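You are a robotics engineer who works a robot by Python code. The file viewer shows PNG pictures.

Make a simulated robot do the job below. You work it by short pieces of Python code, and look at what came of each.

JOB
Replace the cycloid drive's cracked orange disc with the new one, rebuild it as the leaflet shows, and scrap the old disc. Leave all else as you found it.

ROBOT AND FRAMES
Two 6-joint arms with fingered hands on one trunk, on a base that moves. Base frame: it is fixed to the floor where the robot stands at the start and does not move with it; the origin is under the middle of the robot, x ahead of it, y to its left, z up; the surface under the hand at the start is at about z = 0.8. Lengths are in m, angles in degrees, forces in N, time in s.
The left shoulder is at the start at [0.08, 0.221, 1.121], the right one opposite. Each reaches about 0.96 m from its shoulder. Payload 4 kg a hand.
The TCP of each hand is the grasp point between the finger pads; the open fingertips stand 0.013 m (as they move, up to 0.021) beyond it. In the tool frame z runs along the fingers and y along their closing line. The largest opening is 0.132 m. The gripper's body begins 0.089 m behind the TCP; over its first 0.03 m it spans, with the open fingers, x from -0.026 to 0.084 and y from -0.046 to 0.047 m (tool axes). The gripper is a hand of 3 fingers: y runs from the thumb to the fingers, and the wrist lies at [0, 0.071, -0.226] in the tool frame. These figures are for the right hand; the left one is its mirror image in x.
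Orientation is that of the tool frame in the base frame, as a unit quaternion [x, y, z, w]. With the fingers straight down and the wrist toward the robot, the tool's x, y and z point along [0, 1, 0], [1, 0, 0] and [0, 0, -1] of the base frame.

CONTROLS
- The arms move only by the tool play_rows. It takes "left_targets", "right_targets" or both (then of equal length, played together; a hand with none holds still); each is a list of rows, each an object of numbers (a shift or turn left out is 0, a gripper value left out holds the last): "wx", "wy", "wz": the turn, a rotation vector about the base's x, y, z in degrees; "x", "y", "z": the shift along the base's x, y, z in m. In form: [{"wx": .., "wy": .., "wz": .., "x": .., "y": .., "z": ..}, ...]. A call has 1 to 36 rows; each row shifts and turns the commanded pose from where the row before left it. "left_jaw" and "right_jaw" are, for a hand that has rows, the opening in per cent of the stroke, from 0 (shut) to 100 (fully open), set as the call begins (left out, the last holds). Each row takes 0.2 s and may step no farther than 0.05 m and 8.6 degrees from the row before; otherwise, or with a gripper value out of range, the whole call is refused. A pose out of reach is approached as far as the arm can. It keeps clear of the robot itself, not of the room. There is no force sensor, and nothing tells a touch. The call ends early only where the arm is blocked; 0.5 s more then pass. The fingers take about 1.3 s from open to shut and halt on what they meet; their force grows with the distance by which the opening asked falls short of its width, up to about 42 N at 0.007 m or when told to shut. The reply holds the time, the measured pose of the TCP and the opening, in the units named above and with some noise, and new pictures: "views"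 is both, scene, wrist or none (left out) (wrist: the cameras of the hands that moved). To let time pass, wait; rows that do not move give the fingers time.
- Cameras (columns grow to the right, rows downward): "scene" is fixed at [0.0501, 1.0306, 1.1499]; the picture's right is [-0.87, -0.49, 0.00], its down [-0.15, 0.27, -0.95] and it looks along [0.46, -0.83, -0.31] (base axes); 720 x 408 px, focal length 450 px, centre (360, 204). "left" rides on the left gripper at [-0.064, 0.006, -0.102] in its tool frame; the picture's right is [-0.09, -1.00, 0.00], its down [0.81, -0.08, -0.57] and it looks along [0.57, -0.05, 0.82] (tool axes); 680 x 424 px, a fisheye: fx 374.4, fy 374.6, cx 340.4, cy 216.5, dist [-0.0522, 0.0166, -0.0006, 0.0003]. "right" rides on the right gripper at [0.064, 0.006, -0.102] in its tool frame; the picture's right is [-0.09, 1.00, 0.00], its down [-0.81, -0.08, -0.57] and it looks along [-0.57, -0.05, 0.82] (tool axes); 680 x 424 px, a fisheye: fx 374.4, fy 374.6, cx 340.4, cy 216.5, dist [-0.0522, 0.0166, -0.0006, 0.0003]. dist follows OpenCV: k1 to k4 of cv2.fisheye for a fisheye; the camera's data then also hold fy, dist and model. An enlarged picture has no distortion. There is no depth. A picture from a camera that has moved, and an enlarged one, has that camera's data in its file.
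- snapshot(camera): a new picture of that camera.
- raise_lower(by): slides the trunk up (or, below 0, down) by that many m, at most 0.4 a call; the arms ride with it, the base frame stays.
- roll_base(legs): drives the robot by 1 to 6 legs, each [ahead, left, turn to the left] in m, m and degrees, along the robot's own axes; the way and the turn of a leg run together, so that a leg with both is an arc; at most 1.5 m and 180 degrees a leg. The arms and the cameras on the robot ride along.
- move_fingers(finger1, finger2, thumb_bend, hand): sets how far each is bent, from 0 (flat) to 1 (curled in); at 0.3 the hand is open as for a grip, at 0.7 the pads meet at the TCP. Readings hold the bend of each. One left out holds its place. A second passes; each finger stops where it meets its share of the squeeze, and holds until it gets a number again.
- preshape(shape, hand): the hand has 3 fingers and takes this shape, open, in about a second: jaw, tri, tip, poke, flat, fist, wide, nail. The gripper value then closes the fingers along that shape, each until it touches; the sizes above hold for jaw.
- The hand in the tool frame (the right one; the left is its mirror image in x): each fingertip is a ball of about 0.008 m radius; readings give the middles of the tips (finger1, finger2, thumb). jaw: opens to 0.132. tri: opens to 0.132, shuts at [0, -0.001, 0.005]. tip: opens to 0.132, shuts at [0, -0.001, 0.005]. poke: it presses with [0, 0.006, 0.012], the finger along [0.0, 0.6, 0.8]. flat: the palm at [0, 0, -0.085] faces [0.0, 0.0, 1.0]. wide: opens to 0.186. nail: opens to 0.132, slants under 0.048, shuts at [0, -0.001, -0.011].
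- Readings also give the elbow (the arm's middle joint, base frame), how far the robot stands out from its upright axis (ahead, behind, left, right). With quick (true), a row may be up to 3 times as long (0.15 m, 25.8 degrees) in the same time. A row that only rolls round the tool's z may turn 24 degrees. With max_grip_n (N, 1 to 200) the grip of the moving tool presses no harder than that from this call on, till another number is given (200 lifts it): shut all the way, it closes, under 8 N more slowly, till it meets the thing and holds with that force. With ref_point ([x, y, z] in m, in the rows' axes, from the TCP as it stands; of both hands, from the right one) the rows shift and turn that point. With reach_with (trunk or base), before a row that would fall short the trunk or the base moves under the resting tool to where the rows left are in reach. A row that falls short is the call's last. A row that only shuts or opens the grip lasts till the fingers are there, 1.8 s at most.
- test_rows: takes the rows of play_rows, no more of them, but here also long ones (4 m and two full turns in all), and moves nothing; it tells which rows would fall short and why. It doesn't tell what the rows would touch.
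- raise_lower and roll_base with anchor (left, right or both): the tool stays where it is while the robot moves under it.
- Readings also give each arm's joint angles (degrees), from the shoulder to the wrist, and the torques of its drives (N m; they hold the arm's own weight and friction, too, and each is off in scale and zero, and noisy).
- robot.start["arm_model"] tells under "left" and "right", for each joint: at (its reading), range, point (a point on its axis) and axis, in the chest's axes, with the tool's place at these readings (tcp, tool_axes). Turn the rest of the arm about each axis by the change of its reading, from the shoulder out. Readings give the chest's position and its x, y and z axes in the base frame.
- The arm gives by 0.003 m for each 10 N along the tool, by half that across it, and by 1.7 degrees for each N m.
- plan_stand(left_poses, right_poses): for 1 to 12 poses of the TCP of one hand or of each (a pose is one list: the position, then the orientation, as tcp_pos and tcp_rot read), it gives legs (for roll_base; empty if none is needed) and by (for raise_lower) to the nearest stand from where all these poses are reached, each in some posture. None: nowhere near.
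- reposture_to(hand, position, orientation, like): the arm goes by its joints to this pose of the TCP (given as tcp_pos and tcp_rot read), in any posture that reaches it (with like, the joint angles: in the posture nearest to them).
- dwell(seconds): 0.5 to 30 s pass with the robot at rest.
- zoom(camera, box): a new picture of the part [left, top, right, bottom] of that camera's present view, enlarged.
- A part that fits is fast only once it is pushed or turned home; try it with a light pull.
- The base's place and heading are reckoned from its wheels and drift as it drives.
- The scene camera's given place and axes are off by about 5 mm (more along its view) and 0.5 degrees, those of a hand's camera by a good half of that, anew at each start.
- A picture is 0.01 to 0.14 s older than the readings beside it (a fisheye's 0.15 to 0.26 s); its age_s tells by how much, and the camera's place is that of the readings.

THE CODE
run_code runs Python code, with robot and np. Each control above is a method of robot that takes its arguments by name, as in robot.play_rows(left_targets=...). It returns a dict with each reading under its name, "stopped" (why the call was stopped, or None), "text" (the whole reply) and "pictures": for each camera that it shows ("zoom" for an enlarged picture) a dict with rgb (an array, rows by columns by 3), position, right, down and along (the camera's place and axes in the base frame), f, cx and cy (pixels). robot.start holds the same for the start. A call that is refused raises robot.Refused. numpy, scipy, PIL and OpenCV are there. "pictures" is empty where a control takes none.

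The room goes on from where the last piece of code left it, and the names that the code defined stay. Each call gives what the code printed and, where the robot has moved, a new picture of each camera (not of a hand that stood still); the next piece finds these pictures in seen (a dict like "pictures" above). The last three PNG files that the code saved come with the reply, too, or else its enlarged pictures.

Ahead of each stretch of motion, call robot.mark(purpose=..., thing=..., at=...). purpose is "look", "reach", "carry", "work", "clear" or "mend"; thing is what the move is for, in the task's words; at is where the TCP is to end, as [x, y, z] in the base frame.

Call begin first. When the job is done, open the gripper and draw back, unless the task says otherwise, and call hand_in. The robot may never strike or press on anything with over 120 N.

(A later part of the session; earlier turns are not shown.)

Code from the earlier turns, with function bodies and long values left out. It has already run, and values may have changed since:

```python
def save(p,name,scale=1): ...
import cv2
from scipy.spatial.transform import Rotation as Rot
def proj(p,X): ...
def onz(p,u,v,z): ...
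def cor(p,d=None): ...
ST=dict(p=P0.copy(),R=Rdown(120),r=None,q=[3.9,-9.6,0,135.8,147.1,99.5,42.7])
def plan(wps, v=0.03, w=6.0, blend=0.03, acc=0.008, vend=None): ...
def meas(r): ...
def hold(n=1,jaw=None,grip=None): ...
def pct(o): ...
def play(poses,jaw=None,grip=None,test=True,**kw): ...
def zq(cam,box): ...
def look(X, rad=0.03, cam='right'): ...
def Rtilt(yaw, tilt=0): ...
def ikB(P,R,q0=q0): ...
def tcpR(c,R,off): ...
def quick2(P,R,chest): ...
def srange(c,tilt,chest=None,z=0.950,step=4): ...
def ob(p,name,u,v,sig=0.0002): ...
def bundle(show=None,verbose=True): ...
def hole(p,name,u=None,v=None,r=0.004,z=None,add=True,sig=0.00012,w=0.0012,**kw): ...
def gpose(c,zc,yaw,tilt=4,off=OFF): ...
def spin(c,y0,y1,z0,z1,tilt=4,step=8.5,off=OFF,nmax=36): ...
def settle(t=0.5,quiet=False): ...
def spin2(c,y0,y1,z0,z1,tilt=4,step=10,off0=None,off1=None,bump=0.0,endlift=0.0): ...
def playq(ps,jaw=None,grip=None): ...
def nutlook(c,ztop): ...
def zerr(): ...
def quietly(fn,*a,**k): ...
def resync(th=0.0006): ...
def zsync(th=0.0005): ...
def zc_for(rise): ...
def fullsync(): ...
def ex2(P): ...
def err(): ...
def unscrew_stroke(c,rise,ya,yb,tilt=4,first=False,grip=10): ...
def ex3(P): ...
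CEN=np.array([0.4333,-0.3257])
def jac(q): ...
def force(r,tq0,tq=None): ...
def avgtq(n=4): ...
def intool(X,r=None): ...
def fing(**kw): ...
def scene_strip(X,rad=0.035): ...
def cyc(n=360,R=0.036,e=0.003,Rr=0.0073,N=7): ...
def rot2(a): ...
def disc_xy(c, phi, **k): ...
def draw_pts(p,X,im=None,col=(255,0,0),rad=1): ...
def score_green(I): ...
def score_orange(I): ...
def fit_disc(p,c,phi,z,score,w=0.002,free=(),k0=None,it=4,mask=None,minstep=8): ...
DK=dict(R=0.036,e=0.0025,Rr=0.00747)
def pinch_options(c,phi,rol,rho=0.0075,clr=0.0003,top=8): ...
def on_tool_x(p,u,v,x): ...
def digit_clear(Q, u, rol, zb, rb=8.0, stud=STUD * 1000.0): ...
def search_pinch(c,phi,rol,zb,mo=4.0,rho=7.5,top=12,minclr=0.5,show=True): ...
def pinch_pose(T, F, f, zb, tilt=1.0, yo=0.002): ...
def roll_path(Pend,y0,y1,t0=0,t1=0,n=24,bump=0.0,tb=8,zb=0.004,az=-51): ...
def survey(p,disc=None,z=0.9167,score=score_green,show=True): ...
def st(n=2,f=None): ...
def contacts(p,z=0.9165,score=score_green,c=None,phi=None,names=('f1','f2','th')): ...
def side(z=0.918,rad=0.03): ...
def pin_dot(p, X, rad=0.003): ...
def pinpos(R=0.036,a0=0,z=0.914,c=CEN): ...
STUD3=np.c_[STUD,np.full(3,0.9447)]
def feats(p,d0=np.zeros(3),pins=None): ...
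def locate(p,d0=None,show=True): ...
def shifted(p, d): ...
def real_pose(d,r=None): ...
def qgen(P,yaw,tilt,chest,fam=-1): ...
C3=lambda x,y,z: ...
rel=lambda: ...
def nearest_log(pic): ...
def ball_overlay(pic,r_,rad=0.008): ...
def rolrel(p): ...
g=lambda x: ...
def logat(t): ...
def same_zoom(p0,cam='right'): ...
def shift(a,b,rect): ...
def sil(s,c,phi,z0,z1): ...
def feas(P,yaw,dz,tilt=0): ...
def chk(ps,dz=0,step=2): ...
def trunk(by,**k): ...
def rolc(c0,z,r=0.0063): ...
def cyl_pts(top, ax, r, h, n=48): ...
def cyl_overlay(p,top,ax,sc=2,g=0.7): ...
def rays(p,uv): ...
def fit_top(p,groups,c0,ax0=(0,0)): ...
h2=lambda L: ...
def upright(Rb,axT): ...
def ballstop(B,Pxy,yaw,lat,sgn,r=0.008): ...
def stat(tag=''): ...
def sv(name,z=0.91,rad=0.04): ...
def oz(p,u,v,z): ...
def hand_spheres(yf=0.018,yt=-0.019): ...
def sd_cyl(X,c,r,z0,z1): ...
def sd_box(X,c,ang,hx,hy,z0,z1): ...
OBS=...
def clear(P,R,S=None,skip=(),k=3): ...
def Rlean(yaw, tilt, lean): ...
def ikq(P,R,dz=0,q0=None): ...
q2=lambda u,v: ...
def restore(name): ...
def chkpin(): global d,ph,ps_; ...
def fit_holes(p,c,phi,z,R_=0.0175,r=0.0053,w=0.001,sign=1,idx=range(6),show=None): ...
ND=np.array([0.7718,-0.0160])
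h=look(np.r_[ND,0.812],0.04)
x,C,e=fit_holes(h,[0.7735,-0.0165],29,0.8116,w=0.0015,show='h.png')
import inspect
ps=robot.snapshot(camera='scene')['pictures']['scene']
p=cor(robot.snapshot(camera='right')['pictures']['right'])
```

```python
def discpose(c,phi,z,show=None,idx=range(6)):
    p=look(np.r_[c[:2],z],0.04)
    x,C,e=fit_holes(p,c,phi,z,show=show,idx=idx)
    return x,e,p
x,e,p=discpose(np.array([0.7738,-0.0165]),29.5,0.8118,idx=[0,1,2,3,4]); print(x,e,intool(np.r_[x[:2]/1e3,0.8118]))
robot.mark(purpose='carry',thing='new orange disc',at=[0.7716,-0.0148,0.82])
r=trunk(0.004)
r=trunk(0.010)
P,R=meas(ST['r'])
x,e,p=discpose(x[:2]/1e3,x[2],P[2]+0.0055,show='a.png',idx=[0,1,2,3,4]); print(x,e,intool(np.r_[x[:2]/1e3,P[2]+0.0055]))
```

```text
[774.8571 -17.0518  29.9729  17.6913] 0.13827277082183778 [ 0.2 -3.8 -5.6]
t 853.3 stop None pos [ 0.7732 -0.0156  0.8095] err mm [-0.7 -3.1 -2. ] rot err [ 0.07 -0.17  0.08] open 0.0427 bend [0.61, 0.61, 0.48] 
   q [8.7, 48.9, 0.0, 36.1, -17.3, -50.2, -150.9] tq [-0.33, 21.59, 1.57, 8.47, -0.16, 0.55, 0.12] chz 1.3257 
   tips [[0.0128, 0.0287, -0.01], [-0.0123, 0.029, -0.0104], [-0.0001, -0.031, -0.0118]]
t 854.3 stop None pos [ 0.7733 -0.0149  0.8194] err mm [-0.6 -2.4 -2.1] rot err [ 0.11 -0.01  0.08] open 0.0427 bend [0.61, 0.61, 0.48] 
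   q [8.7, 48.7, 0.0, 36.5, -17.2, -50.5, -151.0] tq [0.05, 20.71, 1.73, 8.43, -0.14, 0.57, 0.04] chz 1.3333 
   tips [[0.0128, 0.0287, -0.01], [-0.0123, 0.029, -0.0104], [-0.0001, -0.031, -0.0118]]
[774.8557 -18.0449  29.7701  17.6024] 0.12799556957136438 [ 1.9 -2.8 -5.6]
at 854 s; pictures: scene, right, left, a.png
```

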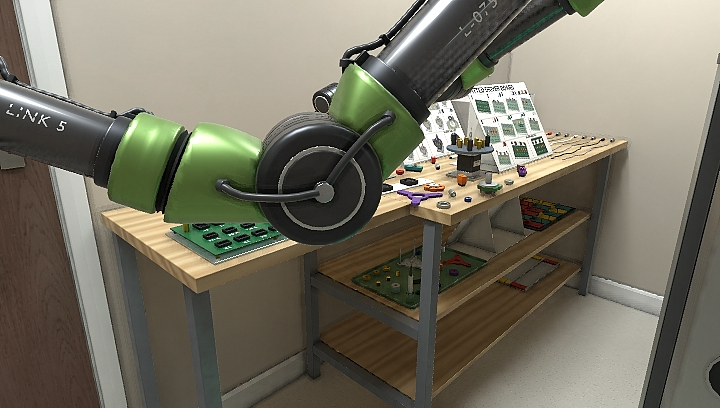

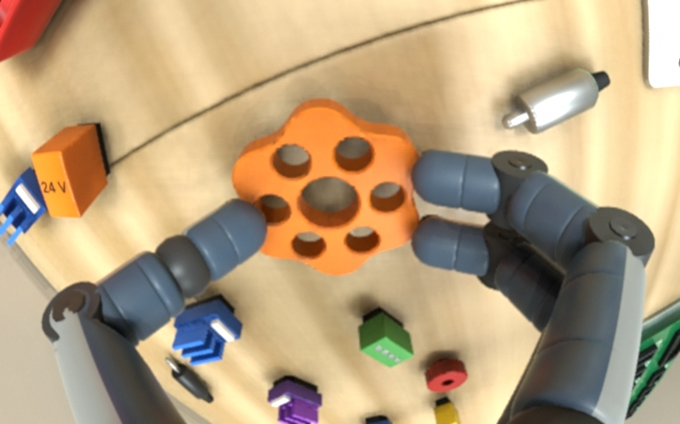

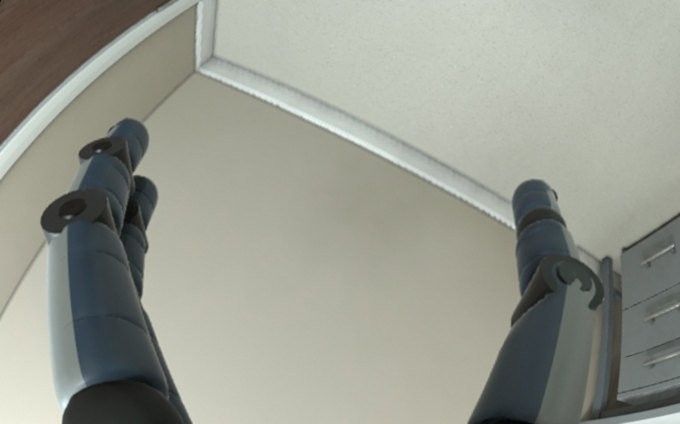

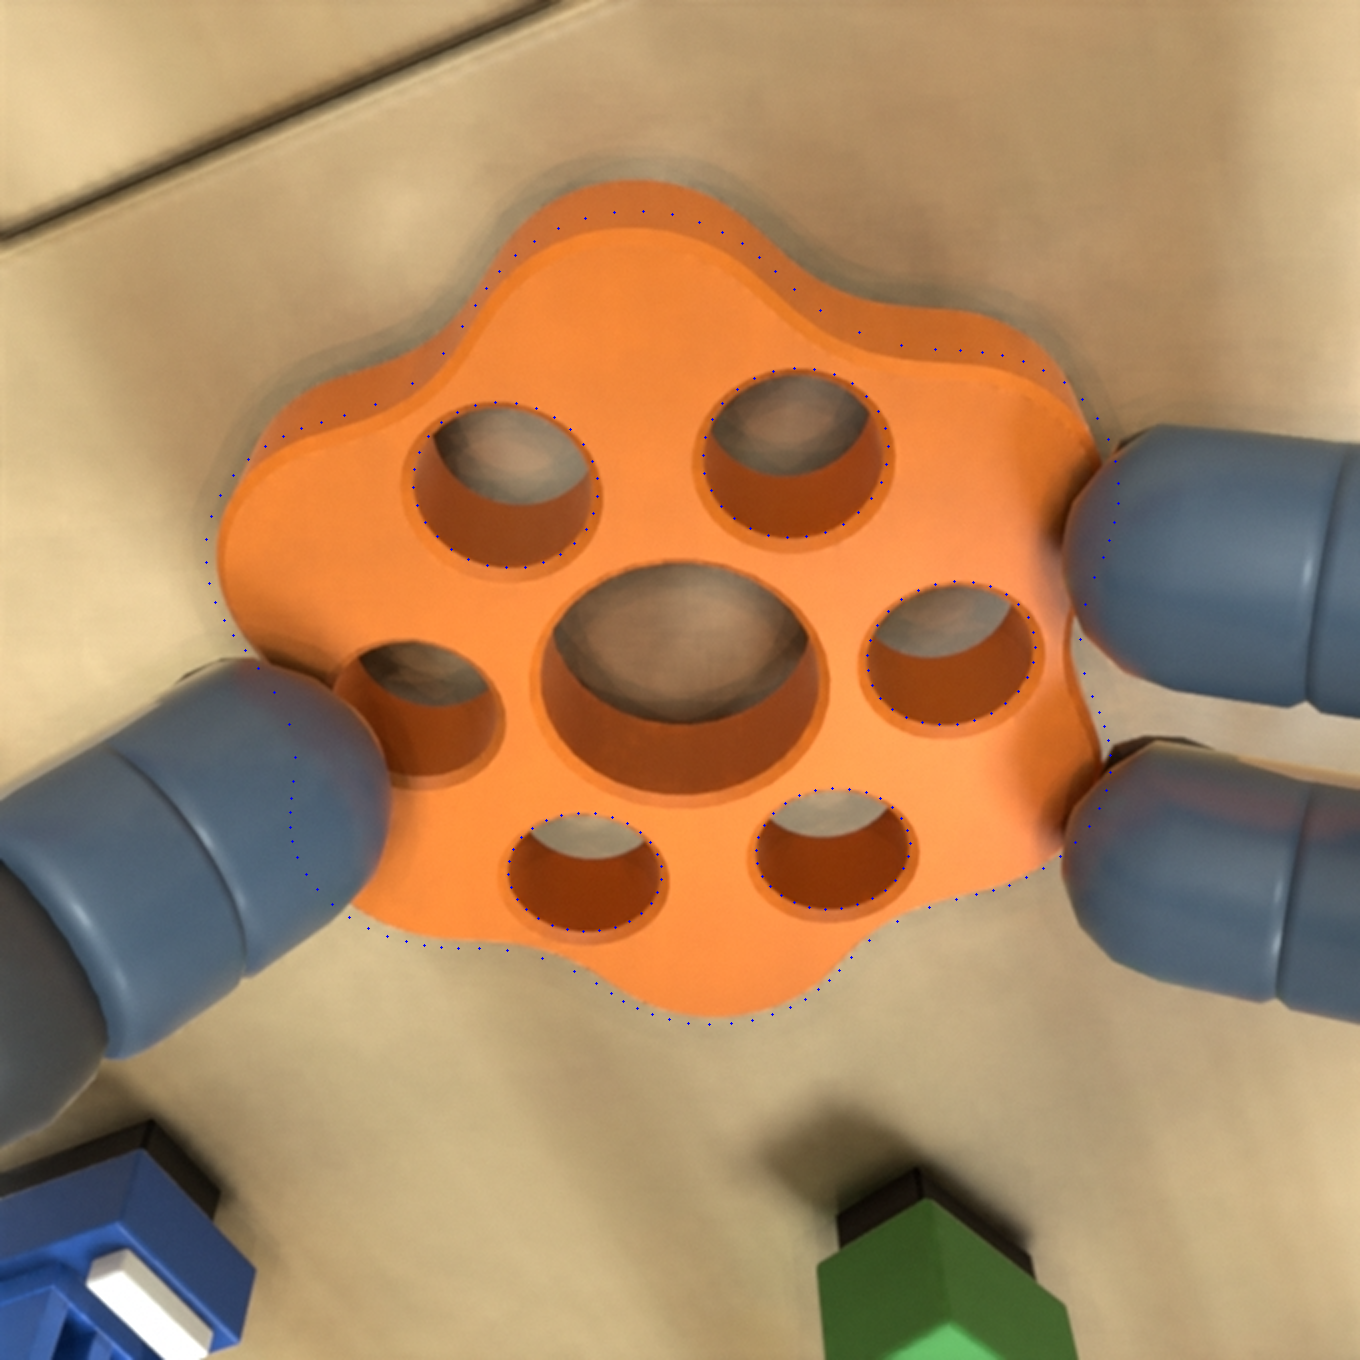

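```python
print(list(OBS.keys()))
S=hand_spheres(0.029,-0.031)
for yaw in [17.4,77.4,137.4,197.4]:
    R=Rtilt(yaw,2); P=C3(-0.6,-2.4,916)+R@np.array([-0.001,0.003,0])
    print(yaw,clear(P,R,S,k=5))
    for dz in [0.12,0.15,0.19,0.22,0.25]:
        q,e=ikq(P,R,dz); q2_,e2=ikq(P+[0,0,0.0],R,dz)
        print('   ',dz,np.round(q),round(e*1e3,1))
```

```text
['plate', 'motor', 'foot', 'relay', 'bench', 'stack', 'old', 'fan', 'studA', 'studB', 'studC', 'rol0', 'rol1', 'rol2', 'rol3', 'rol4', 'rol5', 'shaft', 'rol6']
17.4 [(0.3, 'rol0'), (0.9, 'rol4'), (1.7, 'rol3'), (2.9, 'studB'), (11.0, 'studC')]
    0.12 [  46.   36.    0.   56.  -35. -107.  -69.] 0.0
    0.15 [  46.   37.    0.   49.  -34. -103.  -66.] 0.0
    0.19 [ 46.  40.   0.  37. -34. -95. -61.] 0.0
    0.22 [ 46.  50.   0.  12. -34. -83. -53.] 0.1
    0.25 [ 46.  47.   0.  12. -34. -78. -51.] 12.3
77.4 [(0.3, 'rol6'), (0.9, 'rol2'), (0.9, 'rol3'), (2.6, 'studA'), (13.6, 'rol5')]
    0.12 [  46.   23.    0.   76.  -32.  -78. -123.] 0.0
    0.15 [  46.   23.    0.   71.  -32.  -74. -120.] 0.0
    0.19 [  46.   24.    0.   63.  -34.  -68. -116.] 0.0
    0.22 [  46.   25.    0.   56.  -35.  -63. -113.] 0.0
    0.25 [  46.   27.    0.   48.  -37.  -58. -108.] 0.0
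137.4 [(0.3, 'rol5'), (0.9, 'rol1'), (2.0, 'rol2'), (7.5, 'studA'), (11.3, 'rol4')]
    0.12 [ 53.  19.   0.  83.   7. -64. 169.] 0.0
    0.15 [ 53.  19.   0.  78.   7. -60. 168.] 0.0
    0.19 [ 53.  19.   0.  71.   8. -53. 167.] 0.0
    0.22 [ 53.  20.   0.  64.   9. -47. 166.] 0.0
    0.25 [ 53.  22.   0.  57.  10. -41. 165.] 0.0
197.4 [(0.7, 'studC'), (1.7, 'rol0'), (2.7, 'rol4'), (6.1, 'rol1'), (7.8, 'rol3')]
    0.12 [ 58.  26.   0.  71.  37. -88. 106.] 0.0
    0.15 [ 58.  27.   0.  66.  37. -84. 103.] 0.0
    0.19 [ 58.  28.   0.  58.  37. -78.  99.] 0.0
    0.22 [ 58.  29.   0.  50.  39. -73.  95.] 0.0
    0.25 [ 58.  32.   0.  40.  40. -67.  90.] 0.0
at 854 s; pictures: none, as the robot has not moved
```

```python
YI=77.4; RI=Rtilt(YI,2)
tgt=C3(-0.6,-2.4,962)+RI@np.array([-0.001,0.003,0])+[0.0012,0.002,0.001]
robot.mark(purpose='carry',thing='new orange disc',at=list(map(float,tgt)))
r=trunk(0.19)
ps=plan([(np.array([0.52,-0.25,1.0]),Rtilt(92,2)),(tgt+[0,0,0.02],RI),(tgt,RI)],v=0.03,w=6,blend=0.04,acc=0.006)
print(len(ps),chk(ps))
print(ST['r']['right_opening'])
```

```text
t 857.2 stop None pos [ 0.7739 -0.0148  1.0091] err mm [-0.  -2.3 -2.4] rot err [ 0.17 -0.11  0.17] open 0.0427 bend [0.61, 0.61, 0.48] 
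   q [8.7, 48.7, 0.0, 36.4, -17.2, -50.3, -151.0] tq [0.46, 20.34, 1.41, 8.29, -0.08, 0.61, 0.02] chz 1.5244 
   tips [[0.0128, 0.0287, -0.01], [-0.0123, 0.029, -0.0104], [-0.0001, -0.031, -0.0118]]
21 [(38, -51, 0.0), (45, -55, 0.0), (55, -61, 0.0), (64, -66, 0.0), (70, -70, 0.0), (74, -74, 0.0), (76, -76, 0.0), (77, -77, 0.0), (76, -77, 0.0), (74, -76, 0.0), (72, -74, 0.0), (72, -74, 0.0)]
0.0427
at 857 s; pictures: scene, right, left
```

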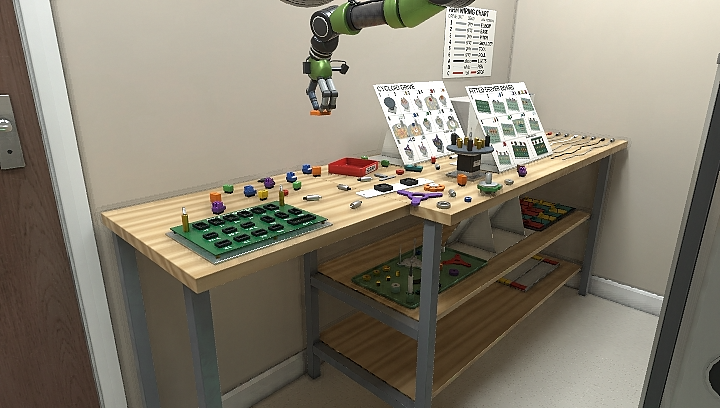

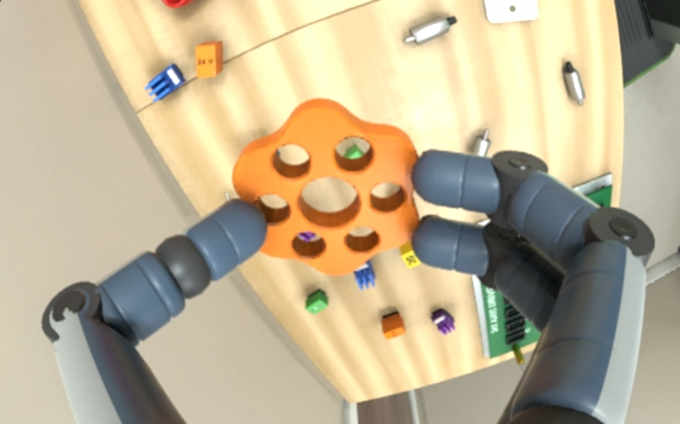

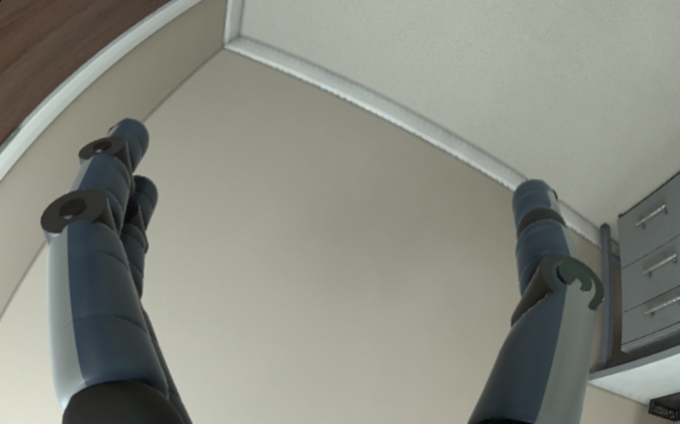

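```python
ps_=cor(seen['scene'])
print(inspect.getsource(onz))
for uv in [(404,165),(465,152),(498,172),(553,153)]:
    print(uv,onz(ps_,uv,0.802))
```

```text
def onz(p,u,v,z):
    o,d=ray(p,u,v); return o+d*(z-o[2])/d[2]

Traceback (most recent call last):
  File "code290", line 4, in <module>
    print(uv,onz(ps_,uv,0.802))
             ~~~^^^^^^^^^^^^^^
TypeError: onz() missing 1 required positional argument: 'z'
at 857 s; pictures: none, as the robot has not moved
```

```python
for uv in [(404,165),(465,152),(498,172),(553,153)]:
    print(uv,onz(ps_,*uv,0.802))
z=zq('scene',[340,70,570,200]); save(z,'a.png',1.5)
```

```text
(404, 165) [ 0.6672 -0.3595  0.802 ]
(465, 152) [ 0.553  -0.6918  0.802 ]
(498, 172) [ 0.3619 -0.4242  0.802 ]
(553, 153) [ 0.2486 -0.8518  0.802 ]
at 857 s; pictures: a.png
```

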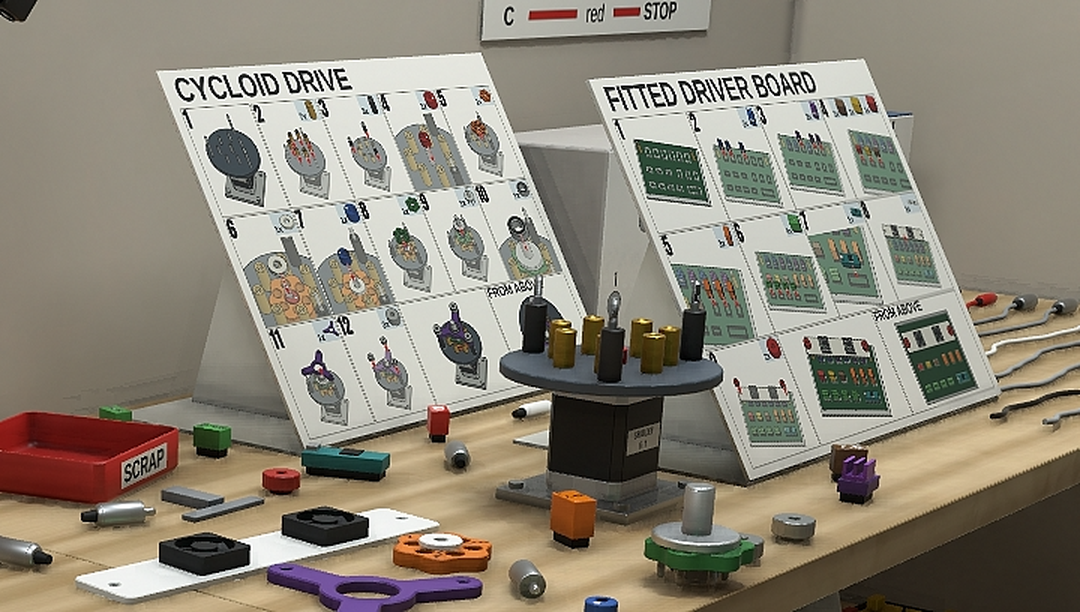

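```python
r=play(ps)
r=settle()
def snapT():
    s=robot.snapshot(camera='right'); return s
s=snapT(); print([k for k in s.keys()])
p=look(C3(0,0,925),0.065); save(p,'a.png',1.5)
d=locate(p)
```

```text
t 862.0 stop None pos [ 0.4333 -0.3265  0.9616] err mm [-2.2 -3.1 -1.5] rot err [-0.08 -0.34 -0.15] open 0.0424 bend [0.61, 0.61, 0.48] 
   q [46.1, 23.4, 0.0, 72.1, -31.9, -74.4, -120.6] tq [0.07, 14.38, 1.36, 8.61, -0.28, 0.43, 0.01] chz 1.5255 
   tips [[0.0128, 0.0287, -0.01], [-0.0123, 0.029, -0.0104], [-0.0001, -0.031, -0.0118]]
t 862.5 stop None pos [ 0.4338 -0.3275  0.9636] err mm [-1.7 -4.1  0.5] rot err [-0.19 -0.33 -0.15] open 0.0424 bend [0.61, 0.61, 0.48] 
   q [46.0, 23.3, 0.0, 72.4, -31.9, -74.5, -120.6] tq [0.37, 14.1, 1.32, 8.51, -0.4, 0.42, 0.04] chz 1.5255 
   tips [[0.0128, 0.0287, -0.01], [-0.0123, 0.029, -0.0104], [-0.0001, -0.031, -0.0118]]
['stopped', 'text', 'taken', 'pictures']
locate [-0.42  0.49  0.24] ['p0', 'p1', 'p2', 'p4', 'p5', 's0', 's1', 's2'] rms 0.08
at 862 s; pictures: scene, right, a.png
```

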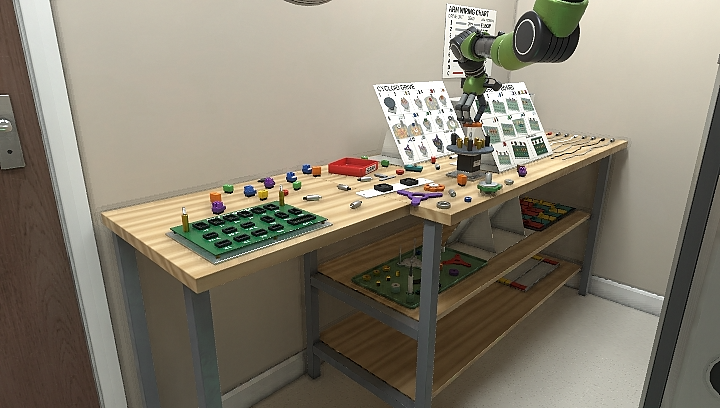

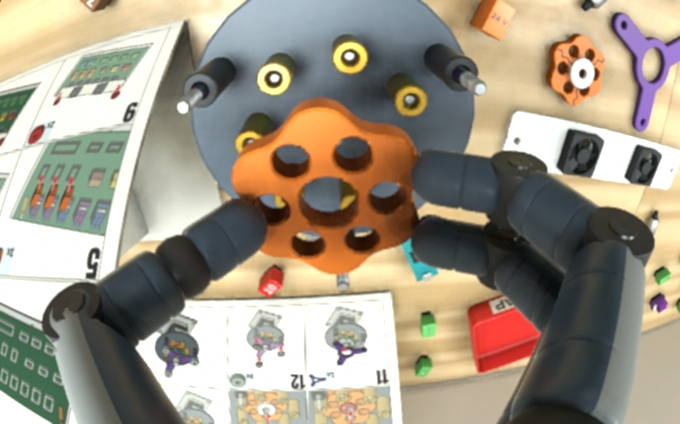

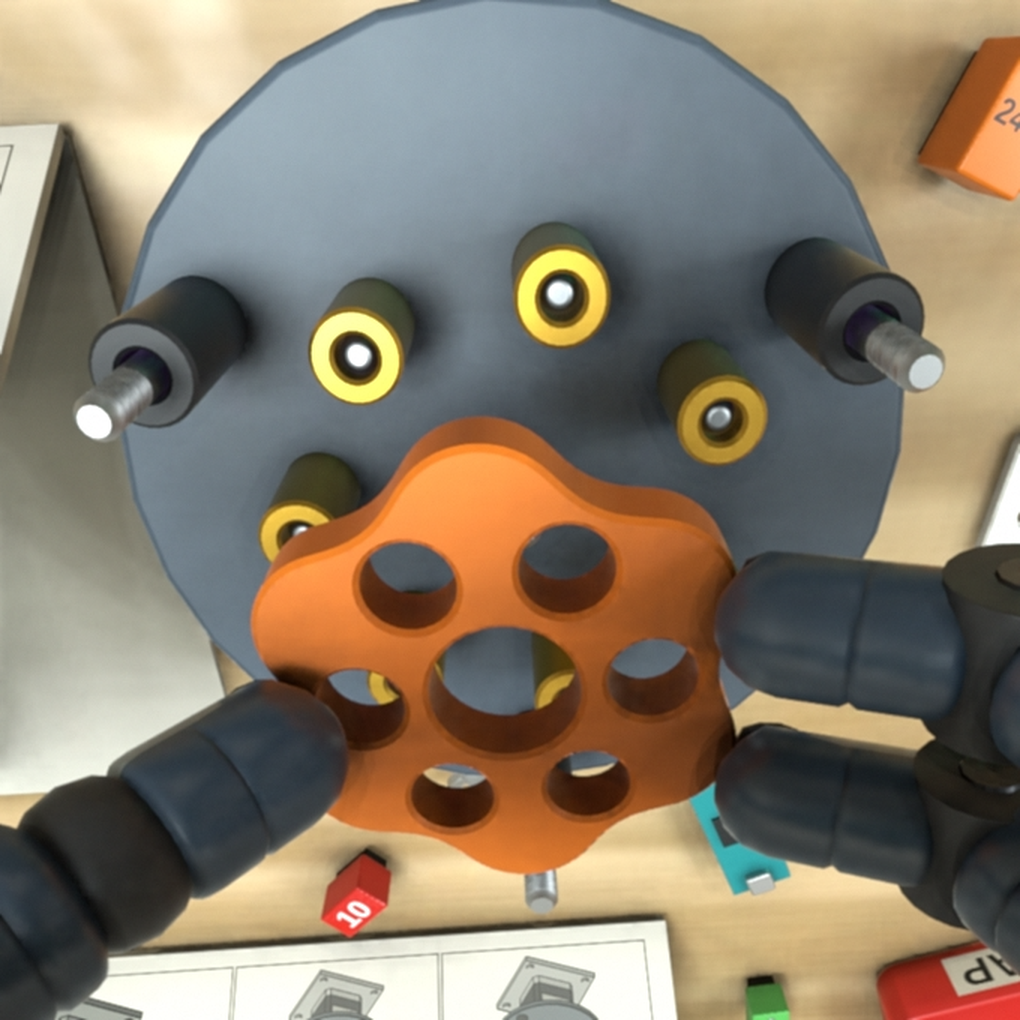

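```python
def disc_vs_drive(zt,phi=78.3,show='a.png',idx=(0,1,2,4,5),c0=None,rad=0.065,d0=None):
    p=look(C3(0,0,925),rad); d=locate(p,d0); q=shifted(p,d)
    P,R=meas(ST['r'])
    c=(P+R@np.array([0.001,-0.003,-0.0055])-d)[:2] if c0 is None else c0
    z=zt
    for k in range(3):
        x,C,e=fit_holes(q,c,phi,z,idx=idx,show=show,w=0.0012 if k==0 else 0.0008)
        cam=q['position']; s=17.6/x[3]
        X=cam+(np.r_[x[:2]/1e3,z]-cam)*s
        c=X[:2]; z=X[2]; phi=x[2]
    print('disc rel',((X-np.r_[CEN,0])*1e3).round(2),'phi',round(phi,2),'err',round(e,2),'inl',C[:,4].round(2),'cam rel',((cam-np.r_[CEN,0])*1e3).round(1))
    return X,phi,q
X,phi,q=disc_vs_drive(0.968,idx=(0,1,2,4,5))
print(rel())
```

```text
locate [-0.42  0.49  0.21] ['p0', 'p1', 'p2', 'p4', 's0', 's1', 's2'] rms 0.07
disc rel [ -2.41  -2.15 969.18] phi 78.05 err 0.3 inl [0.78 0.92 0.82 0.73 0.75] cam rel [ -60.3   17.  1062.1]
[  0.5  -1.8 963.6]
at 862 s; pictures: a.png
```

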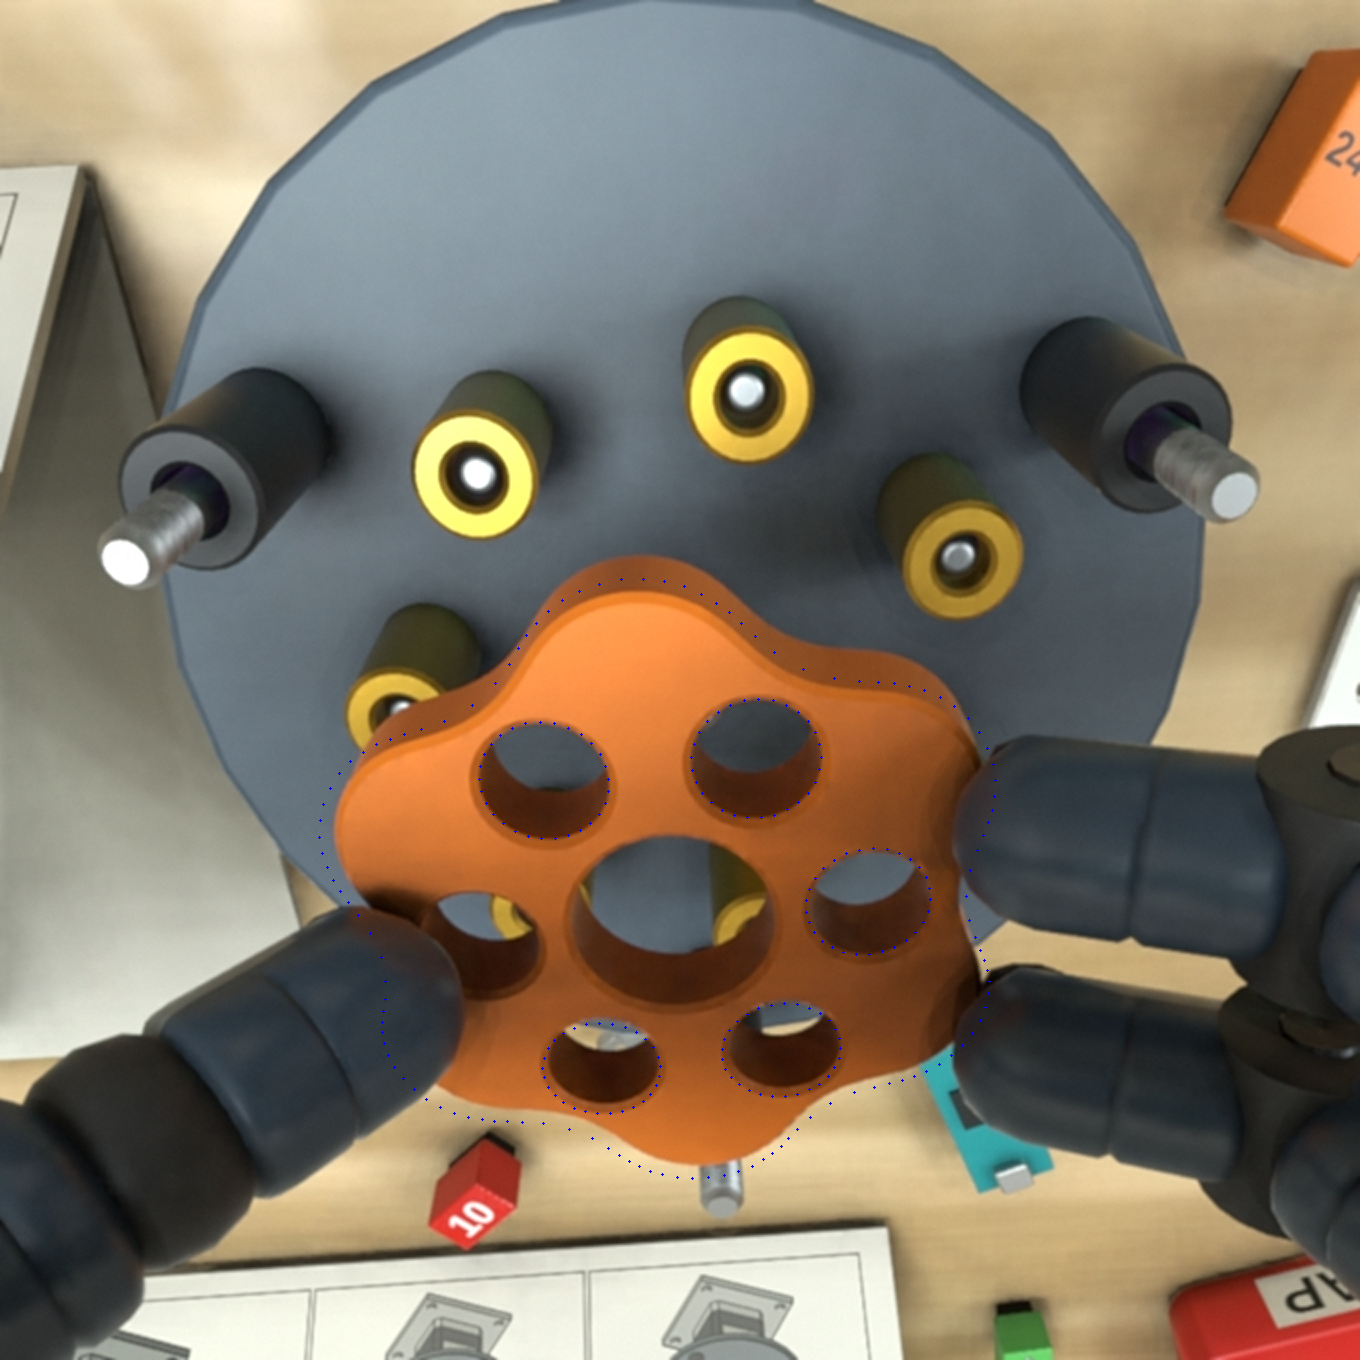

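```python
print(DK)
def toolpose(q):
    raw=q['raw']; Rc=np.c_[raw['right'],raw['down'],raw['along']]
    Rt=np.c_[[-0.09,1.0,0],[-0.81,-0.08,-0.57],[-0.57,-0.05,0.82]]; U,_,Vt=np.linalg.svd(Rt); Rt=U@Vt
    R=Rc@Rt.T; P=np.array(raw['position'])-R@np.array([0.064,0.006,-0.102]); return P,R
P,R=toolpose(q); print((P-np.r_[CEN,0])*1e3, np.degrees(Rot.from_matrix(R@meas(ST['r'])[1].T).as_rotvec()))
sv('b.png',0.935,0.045)
```

```text
{'R': 0.036, 'e': 0.0025, 'Rr': 0.00747}
[  0.6754   0.798  962.4096] [-0.097  -0.0025  0.0107]
at 862 s; pictures: b.png
```

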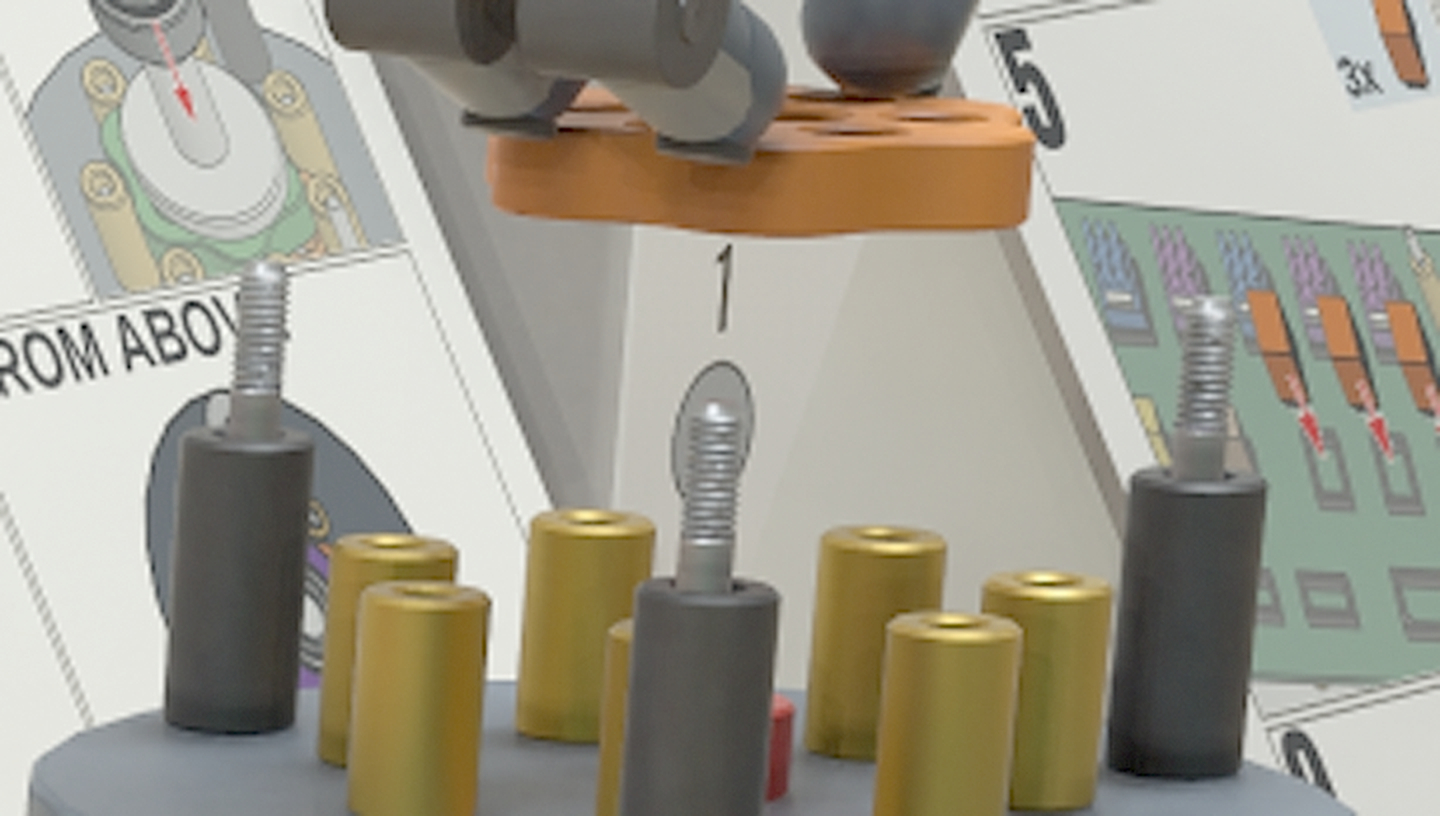

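```python
s=look(np.array([CEN[0],CEN[1],0.935]),0.045,'scene')
st=np.array(STUD3); print(st)
uv=proj(s,st)*2+0.5; obs=np.array([[716,405],[264,268],[1211,302]]); print(uv,obs-uv)
off=(obs-uv).mean(0)
cam=q['position']
im=cv2.resize((255*(s['rgb']/255.)**0.55).astype(np.uint8),None,fx=2,fy=2,interpolation=cv2.INTER_CUBIC)
for Rr,col in [(17.6,(255,0,0)),(18.0,(0,0,255))]:
    Xc=cam+(X-cam)*Rr/17.6
    B=disc_xy(Xc[:2],phi,**DK)[0]
    for dzz in (0.0006,-0.0094):
        w=proj(s,np.c_[B,np.full(len(B),Xc[2]+dzz)])*2+0.5+off
        print(Rr,((Xc-np.r_[CEN,0])*1e3).round(1),dzz,w[:,0].min().round(1),w[:,0].max().round(1),w[:,1].max().round(1))
        for u,v in w[::4]: cv2.circle(im,(int(u),int(v)),1,col,-1)
save(im[40:300,420:1100],'a.png',2)
```

```text
[[ 0.4183 -0.2687  0.9447]
 [ 0.4903 -0.3409  0.9447]
 [ 0.3918 -0.3673  0.9447]]
[[ 714.9944  402.6012]
 [ 264.9742  261.124 ]
 [1211.0065  300.544 ]] [[ 1.0056  2.3988]
 [-0.9742  6.876 ]
 [-0.0065  1.456 ]]
17.6 [ -2.4  -2.1 969.2] 0.0006 506.7 1051.9 128.9
17.6 [ -2.4  -2.1 969.2] -0.0094 499.7 1043.5 223.9
18.0 [ -1.1  -2.6 967.1] 0.0006 494.7 1038.9 147.6
18.0 [ -1.1  -2.6 967.1] -0.0094 487.7 1030.6 242.5
at 862 s; pictures: a.png
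```

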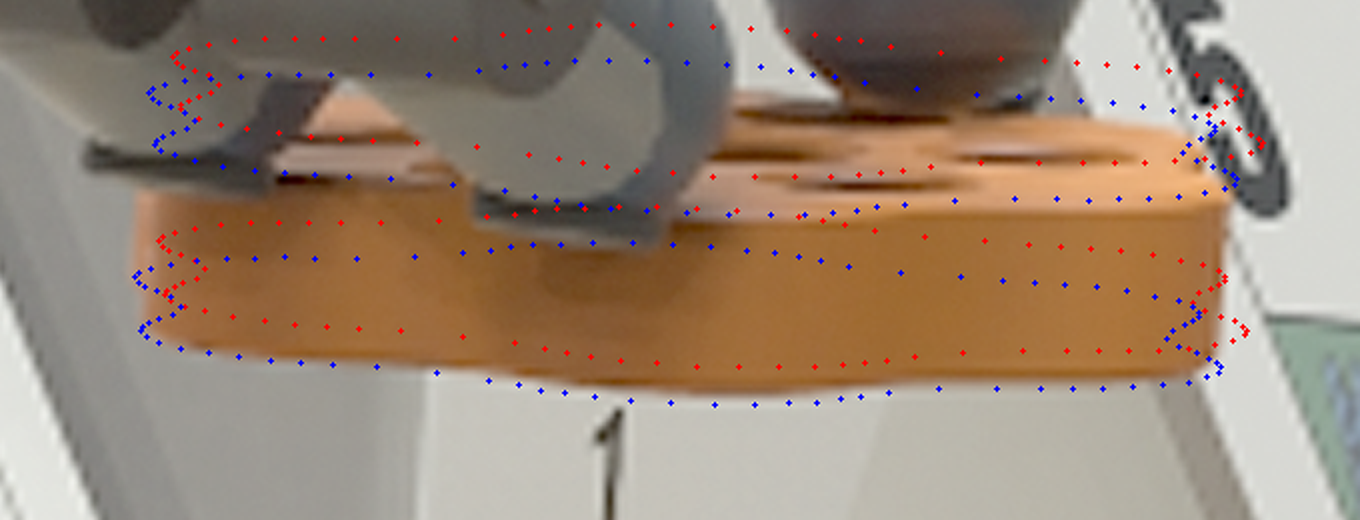

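```python
def disc_vs_drive(zt,phi=78.3,show='a.png',idx=(0,1,2,4,5),c0=(-1,-2.5),rad=0.065,d0=None,zl=925):
    p=look(C3(0,0,zl),rad); d=locate(p,d0); q=shifted(p,d)
    c=C3(*c0,0)[:2]; z=zt
    for k in range(3):
        x,C,e=fit_holes(q,c,phi,z,R_=0.018,r=0.0054,idx=idx,show=show,w=0.0012 if k==0 else 0.0008)
        cam=q['position']; s=18.0/x[3]
        X=cam+(np.r_[x[:2]/1e3,z]-cam)*s
        c=X[:2]; z=X[2]; phi=x[2]
    print('disc rel',((X-np.r_[CEN,0])*1e3).round(2),'phi',round(phi,2),'err',round(e,2),'inl',C[:,4].round(2),'cam rel',((cam-np.r_[CEN,0])*1e3).round(1))
    return X,phi,q
robot.mark(purpose='carry',thing='new orange disc',at=list(map(float,C3(0.5,-1,916))))
r=trunk(-0.036)
X,phi,q=disc_vs_drive(0.931)
im=sv('b.png',0.92,0.04)
```

```text
t 863.4 stop None pos [ 0.4332 -0.3264  0.9267] err mm [-2.3 -3.  -0.4] rot err [-0.19 -0.33 -0.15] open 0.0424 bend [0.61, 0.61, 0.48] 
   q [46.0, 23.3, 0.0, 72.4, -31.9, -74.6, -120.7] tq [0.58, 15.11, 1.39, 8.33, -0.36, 0.53, 0.06] chz 1.4882 
   tips [[0.0128, 0.0287, -0.01], [-0.0123, 0.029, -0.0104], [-0.0001, -0.031, -0.0118]]
locate [ 0.04 -0.79 -0.16] ['p0', 'p1', 's0', 's1', 's2'] rms 0.04
disc rel [ -0.42  -2.62 930.9 ] phi 78.39 err 0.22 inl [0.93 0.98 0.98 0.87 0.98] cam rel [ -60.4   17.1 1027.3]
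at 863 s; pictures: scene, right, left, a.png, b.png
```

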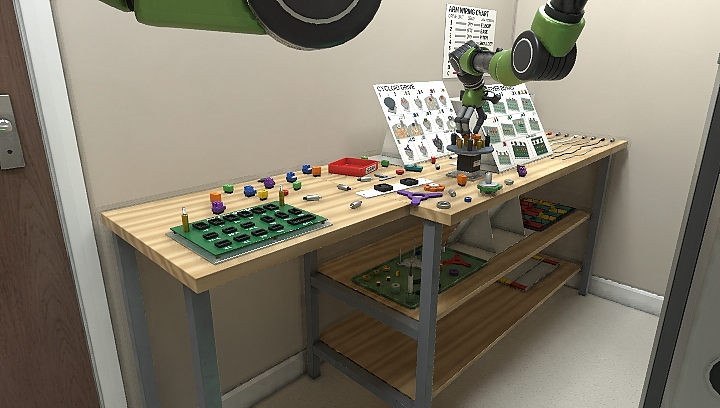

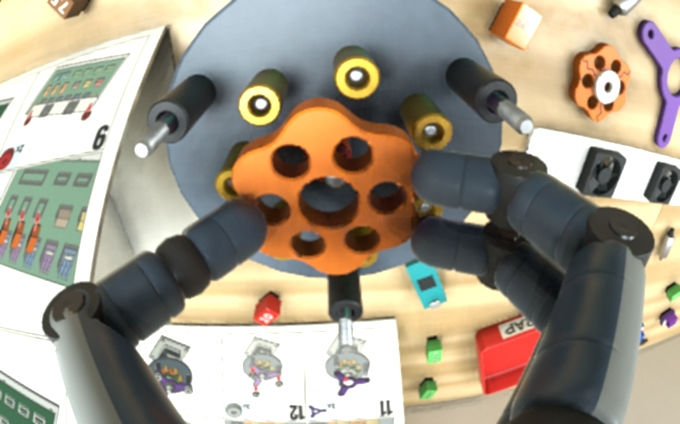

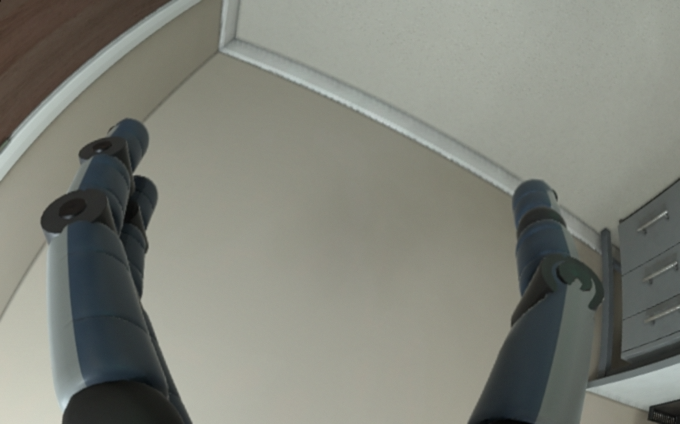

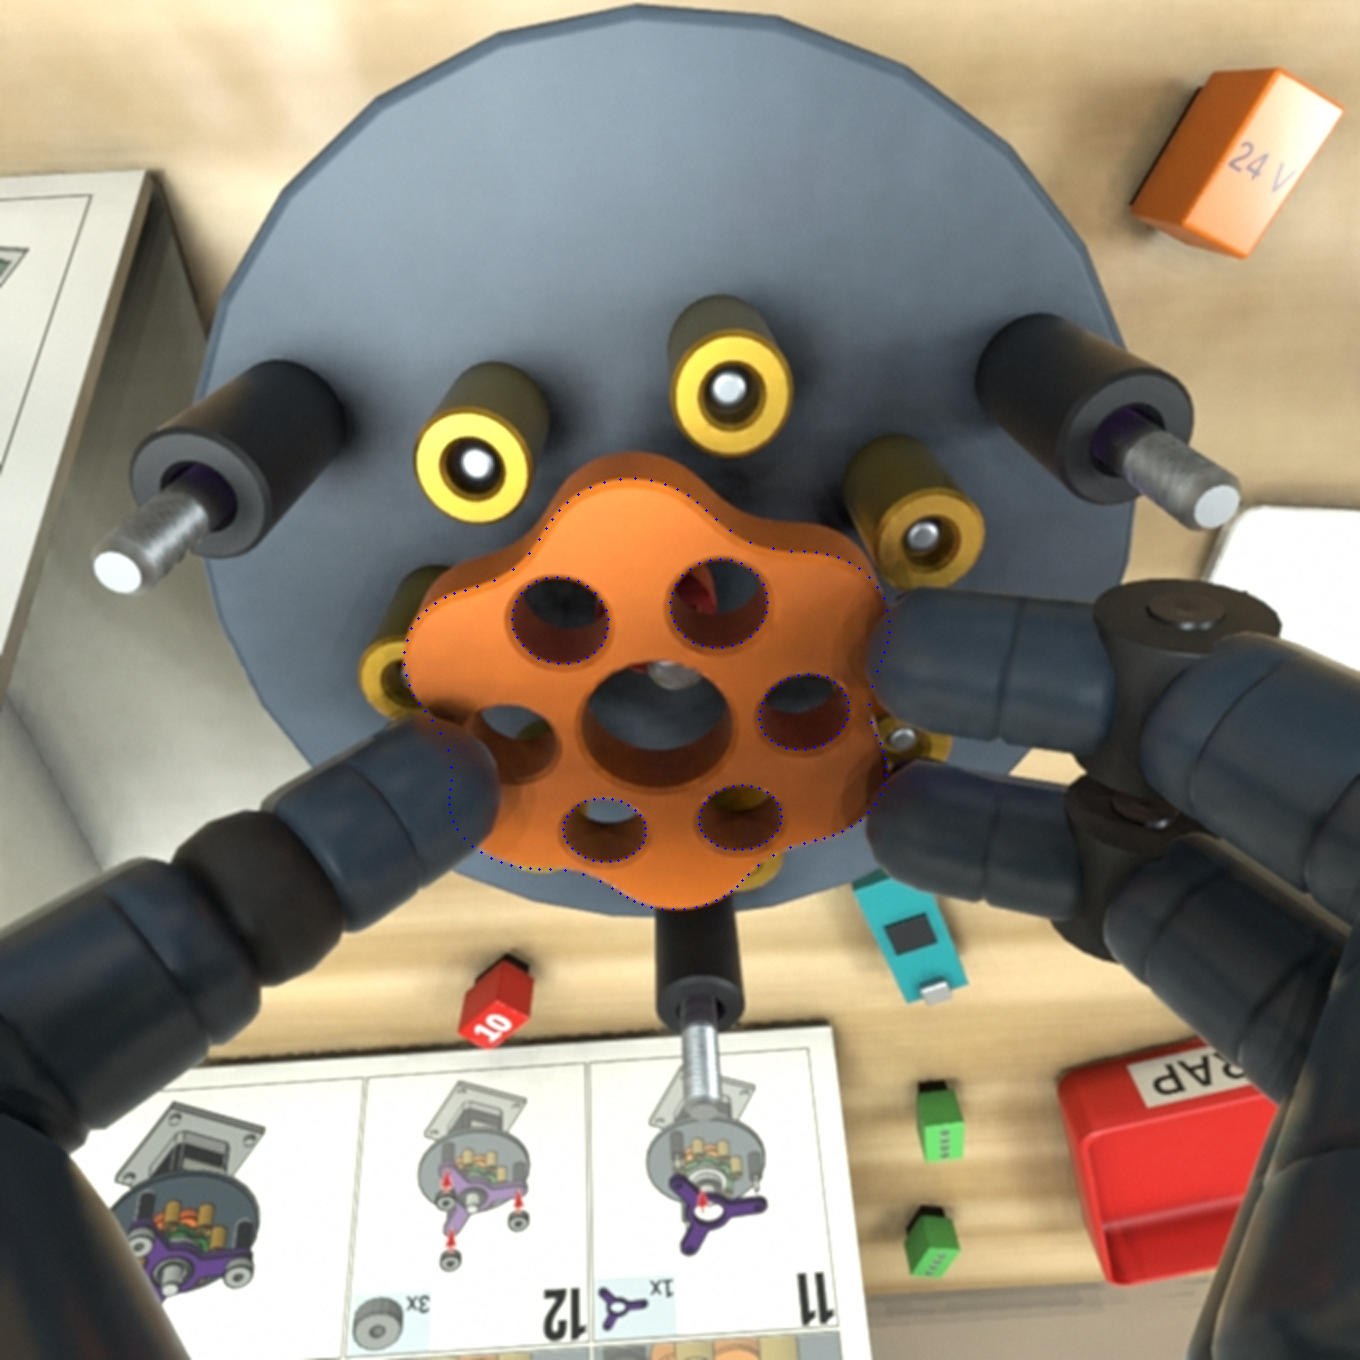

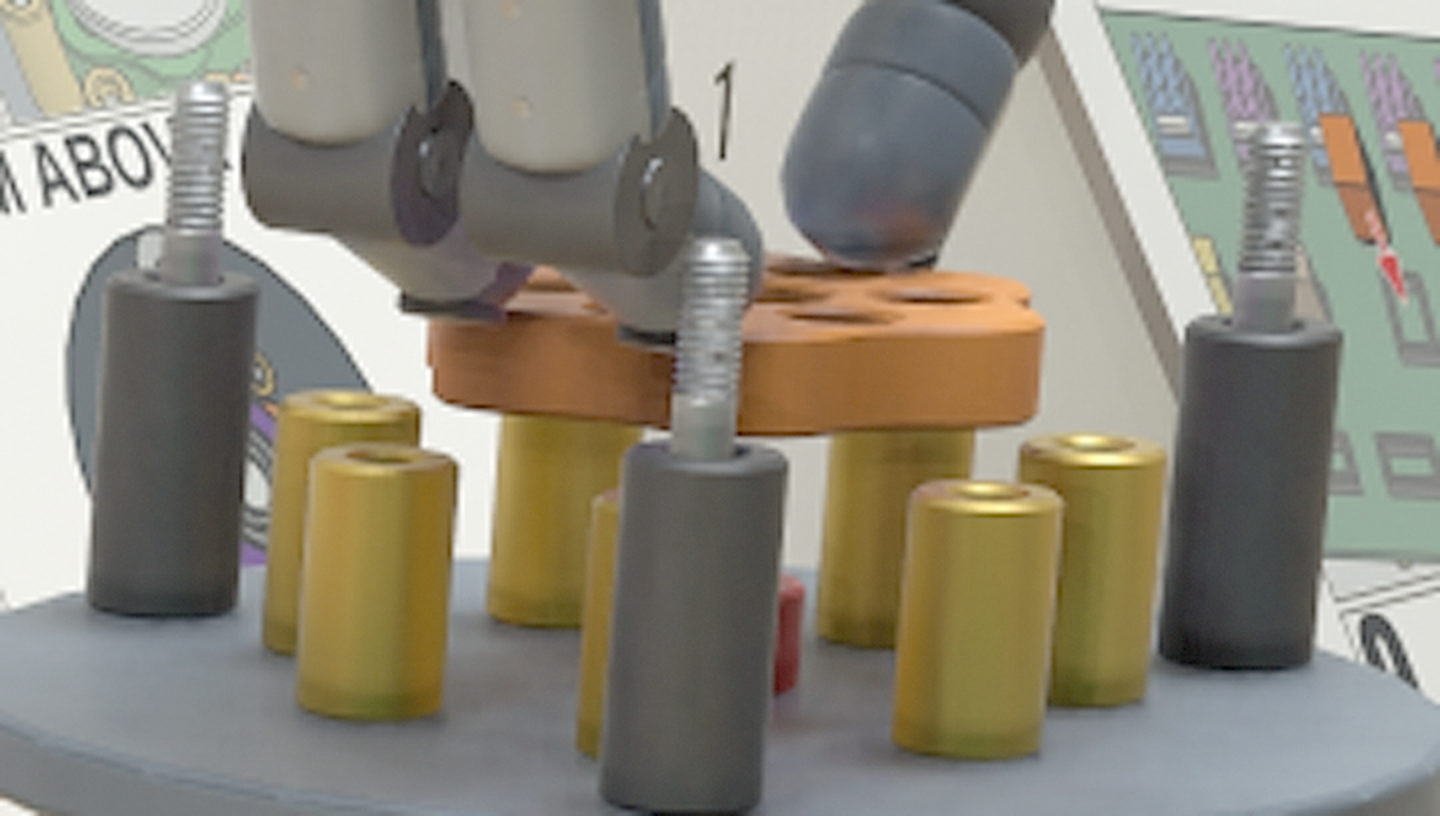

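```python
freeD=avgtq(1)
r=trunk(-0.010)
X,phi,q=disc_vs_drive(0.921)
im=sv('b.png',0.92,0.04)
```

```text
t 864.9 stop None pos [ 0.4331 -0.3264  0.9165] err mm [-2.4 -3.  -0.6] rot err [-0.08 -0.35 -0.04] open 0.0402 bend [0.61, 0.65, 0.48] 
   q [46.0, 23.2, 0.0, 72.5, -31.9, -74.5, -120.6] tq [0.23, 14.4, 1.38, 7.94, -0.37, 0.54, 0.12] chz 1.4783 
   tips [[0.0128, 0.0287, -0.01], [-0.0122, 0.0252, -0.0117], [0.0003, -0.03, -0.0124]]
locate [-0.91 -0.16 -0.02] ['p0', 'p1', 'p3', 'p4', 'p5', 's0', 's2'] rms 0.06
disc rel [  0.44  -2.52 916.65] phi 78.81 err 0.54 inl [0.96 0.95 0.97 0.75 0.77] cam rel [ -60.7   16.8 1015.4]
at 865 s; pictures: scene, right, left, a.png, b.png
```

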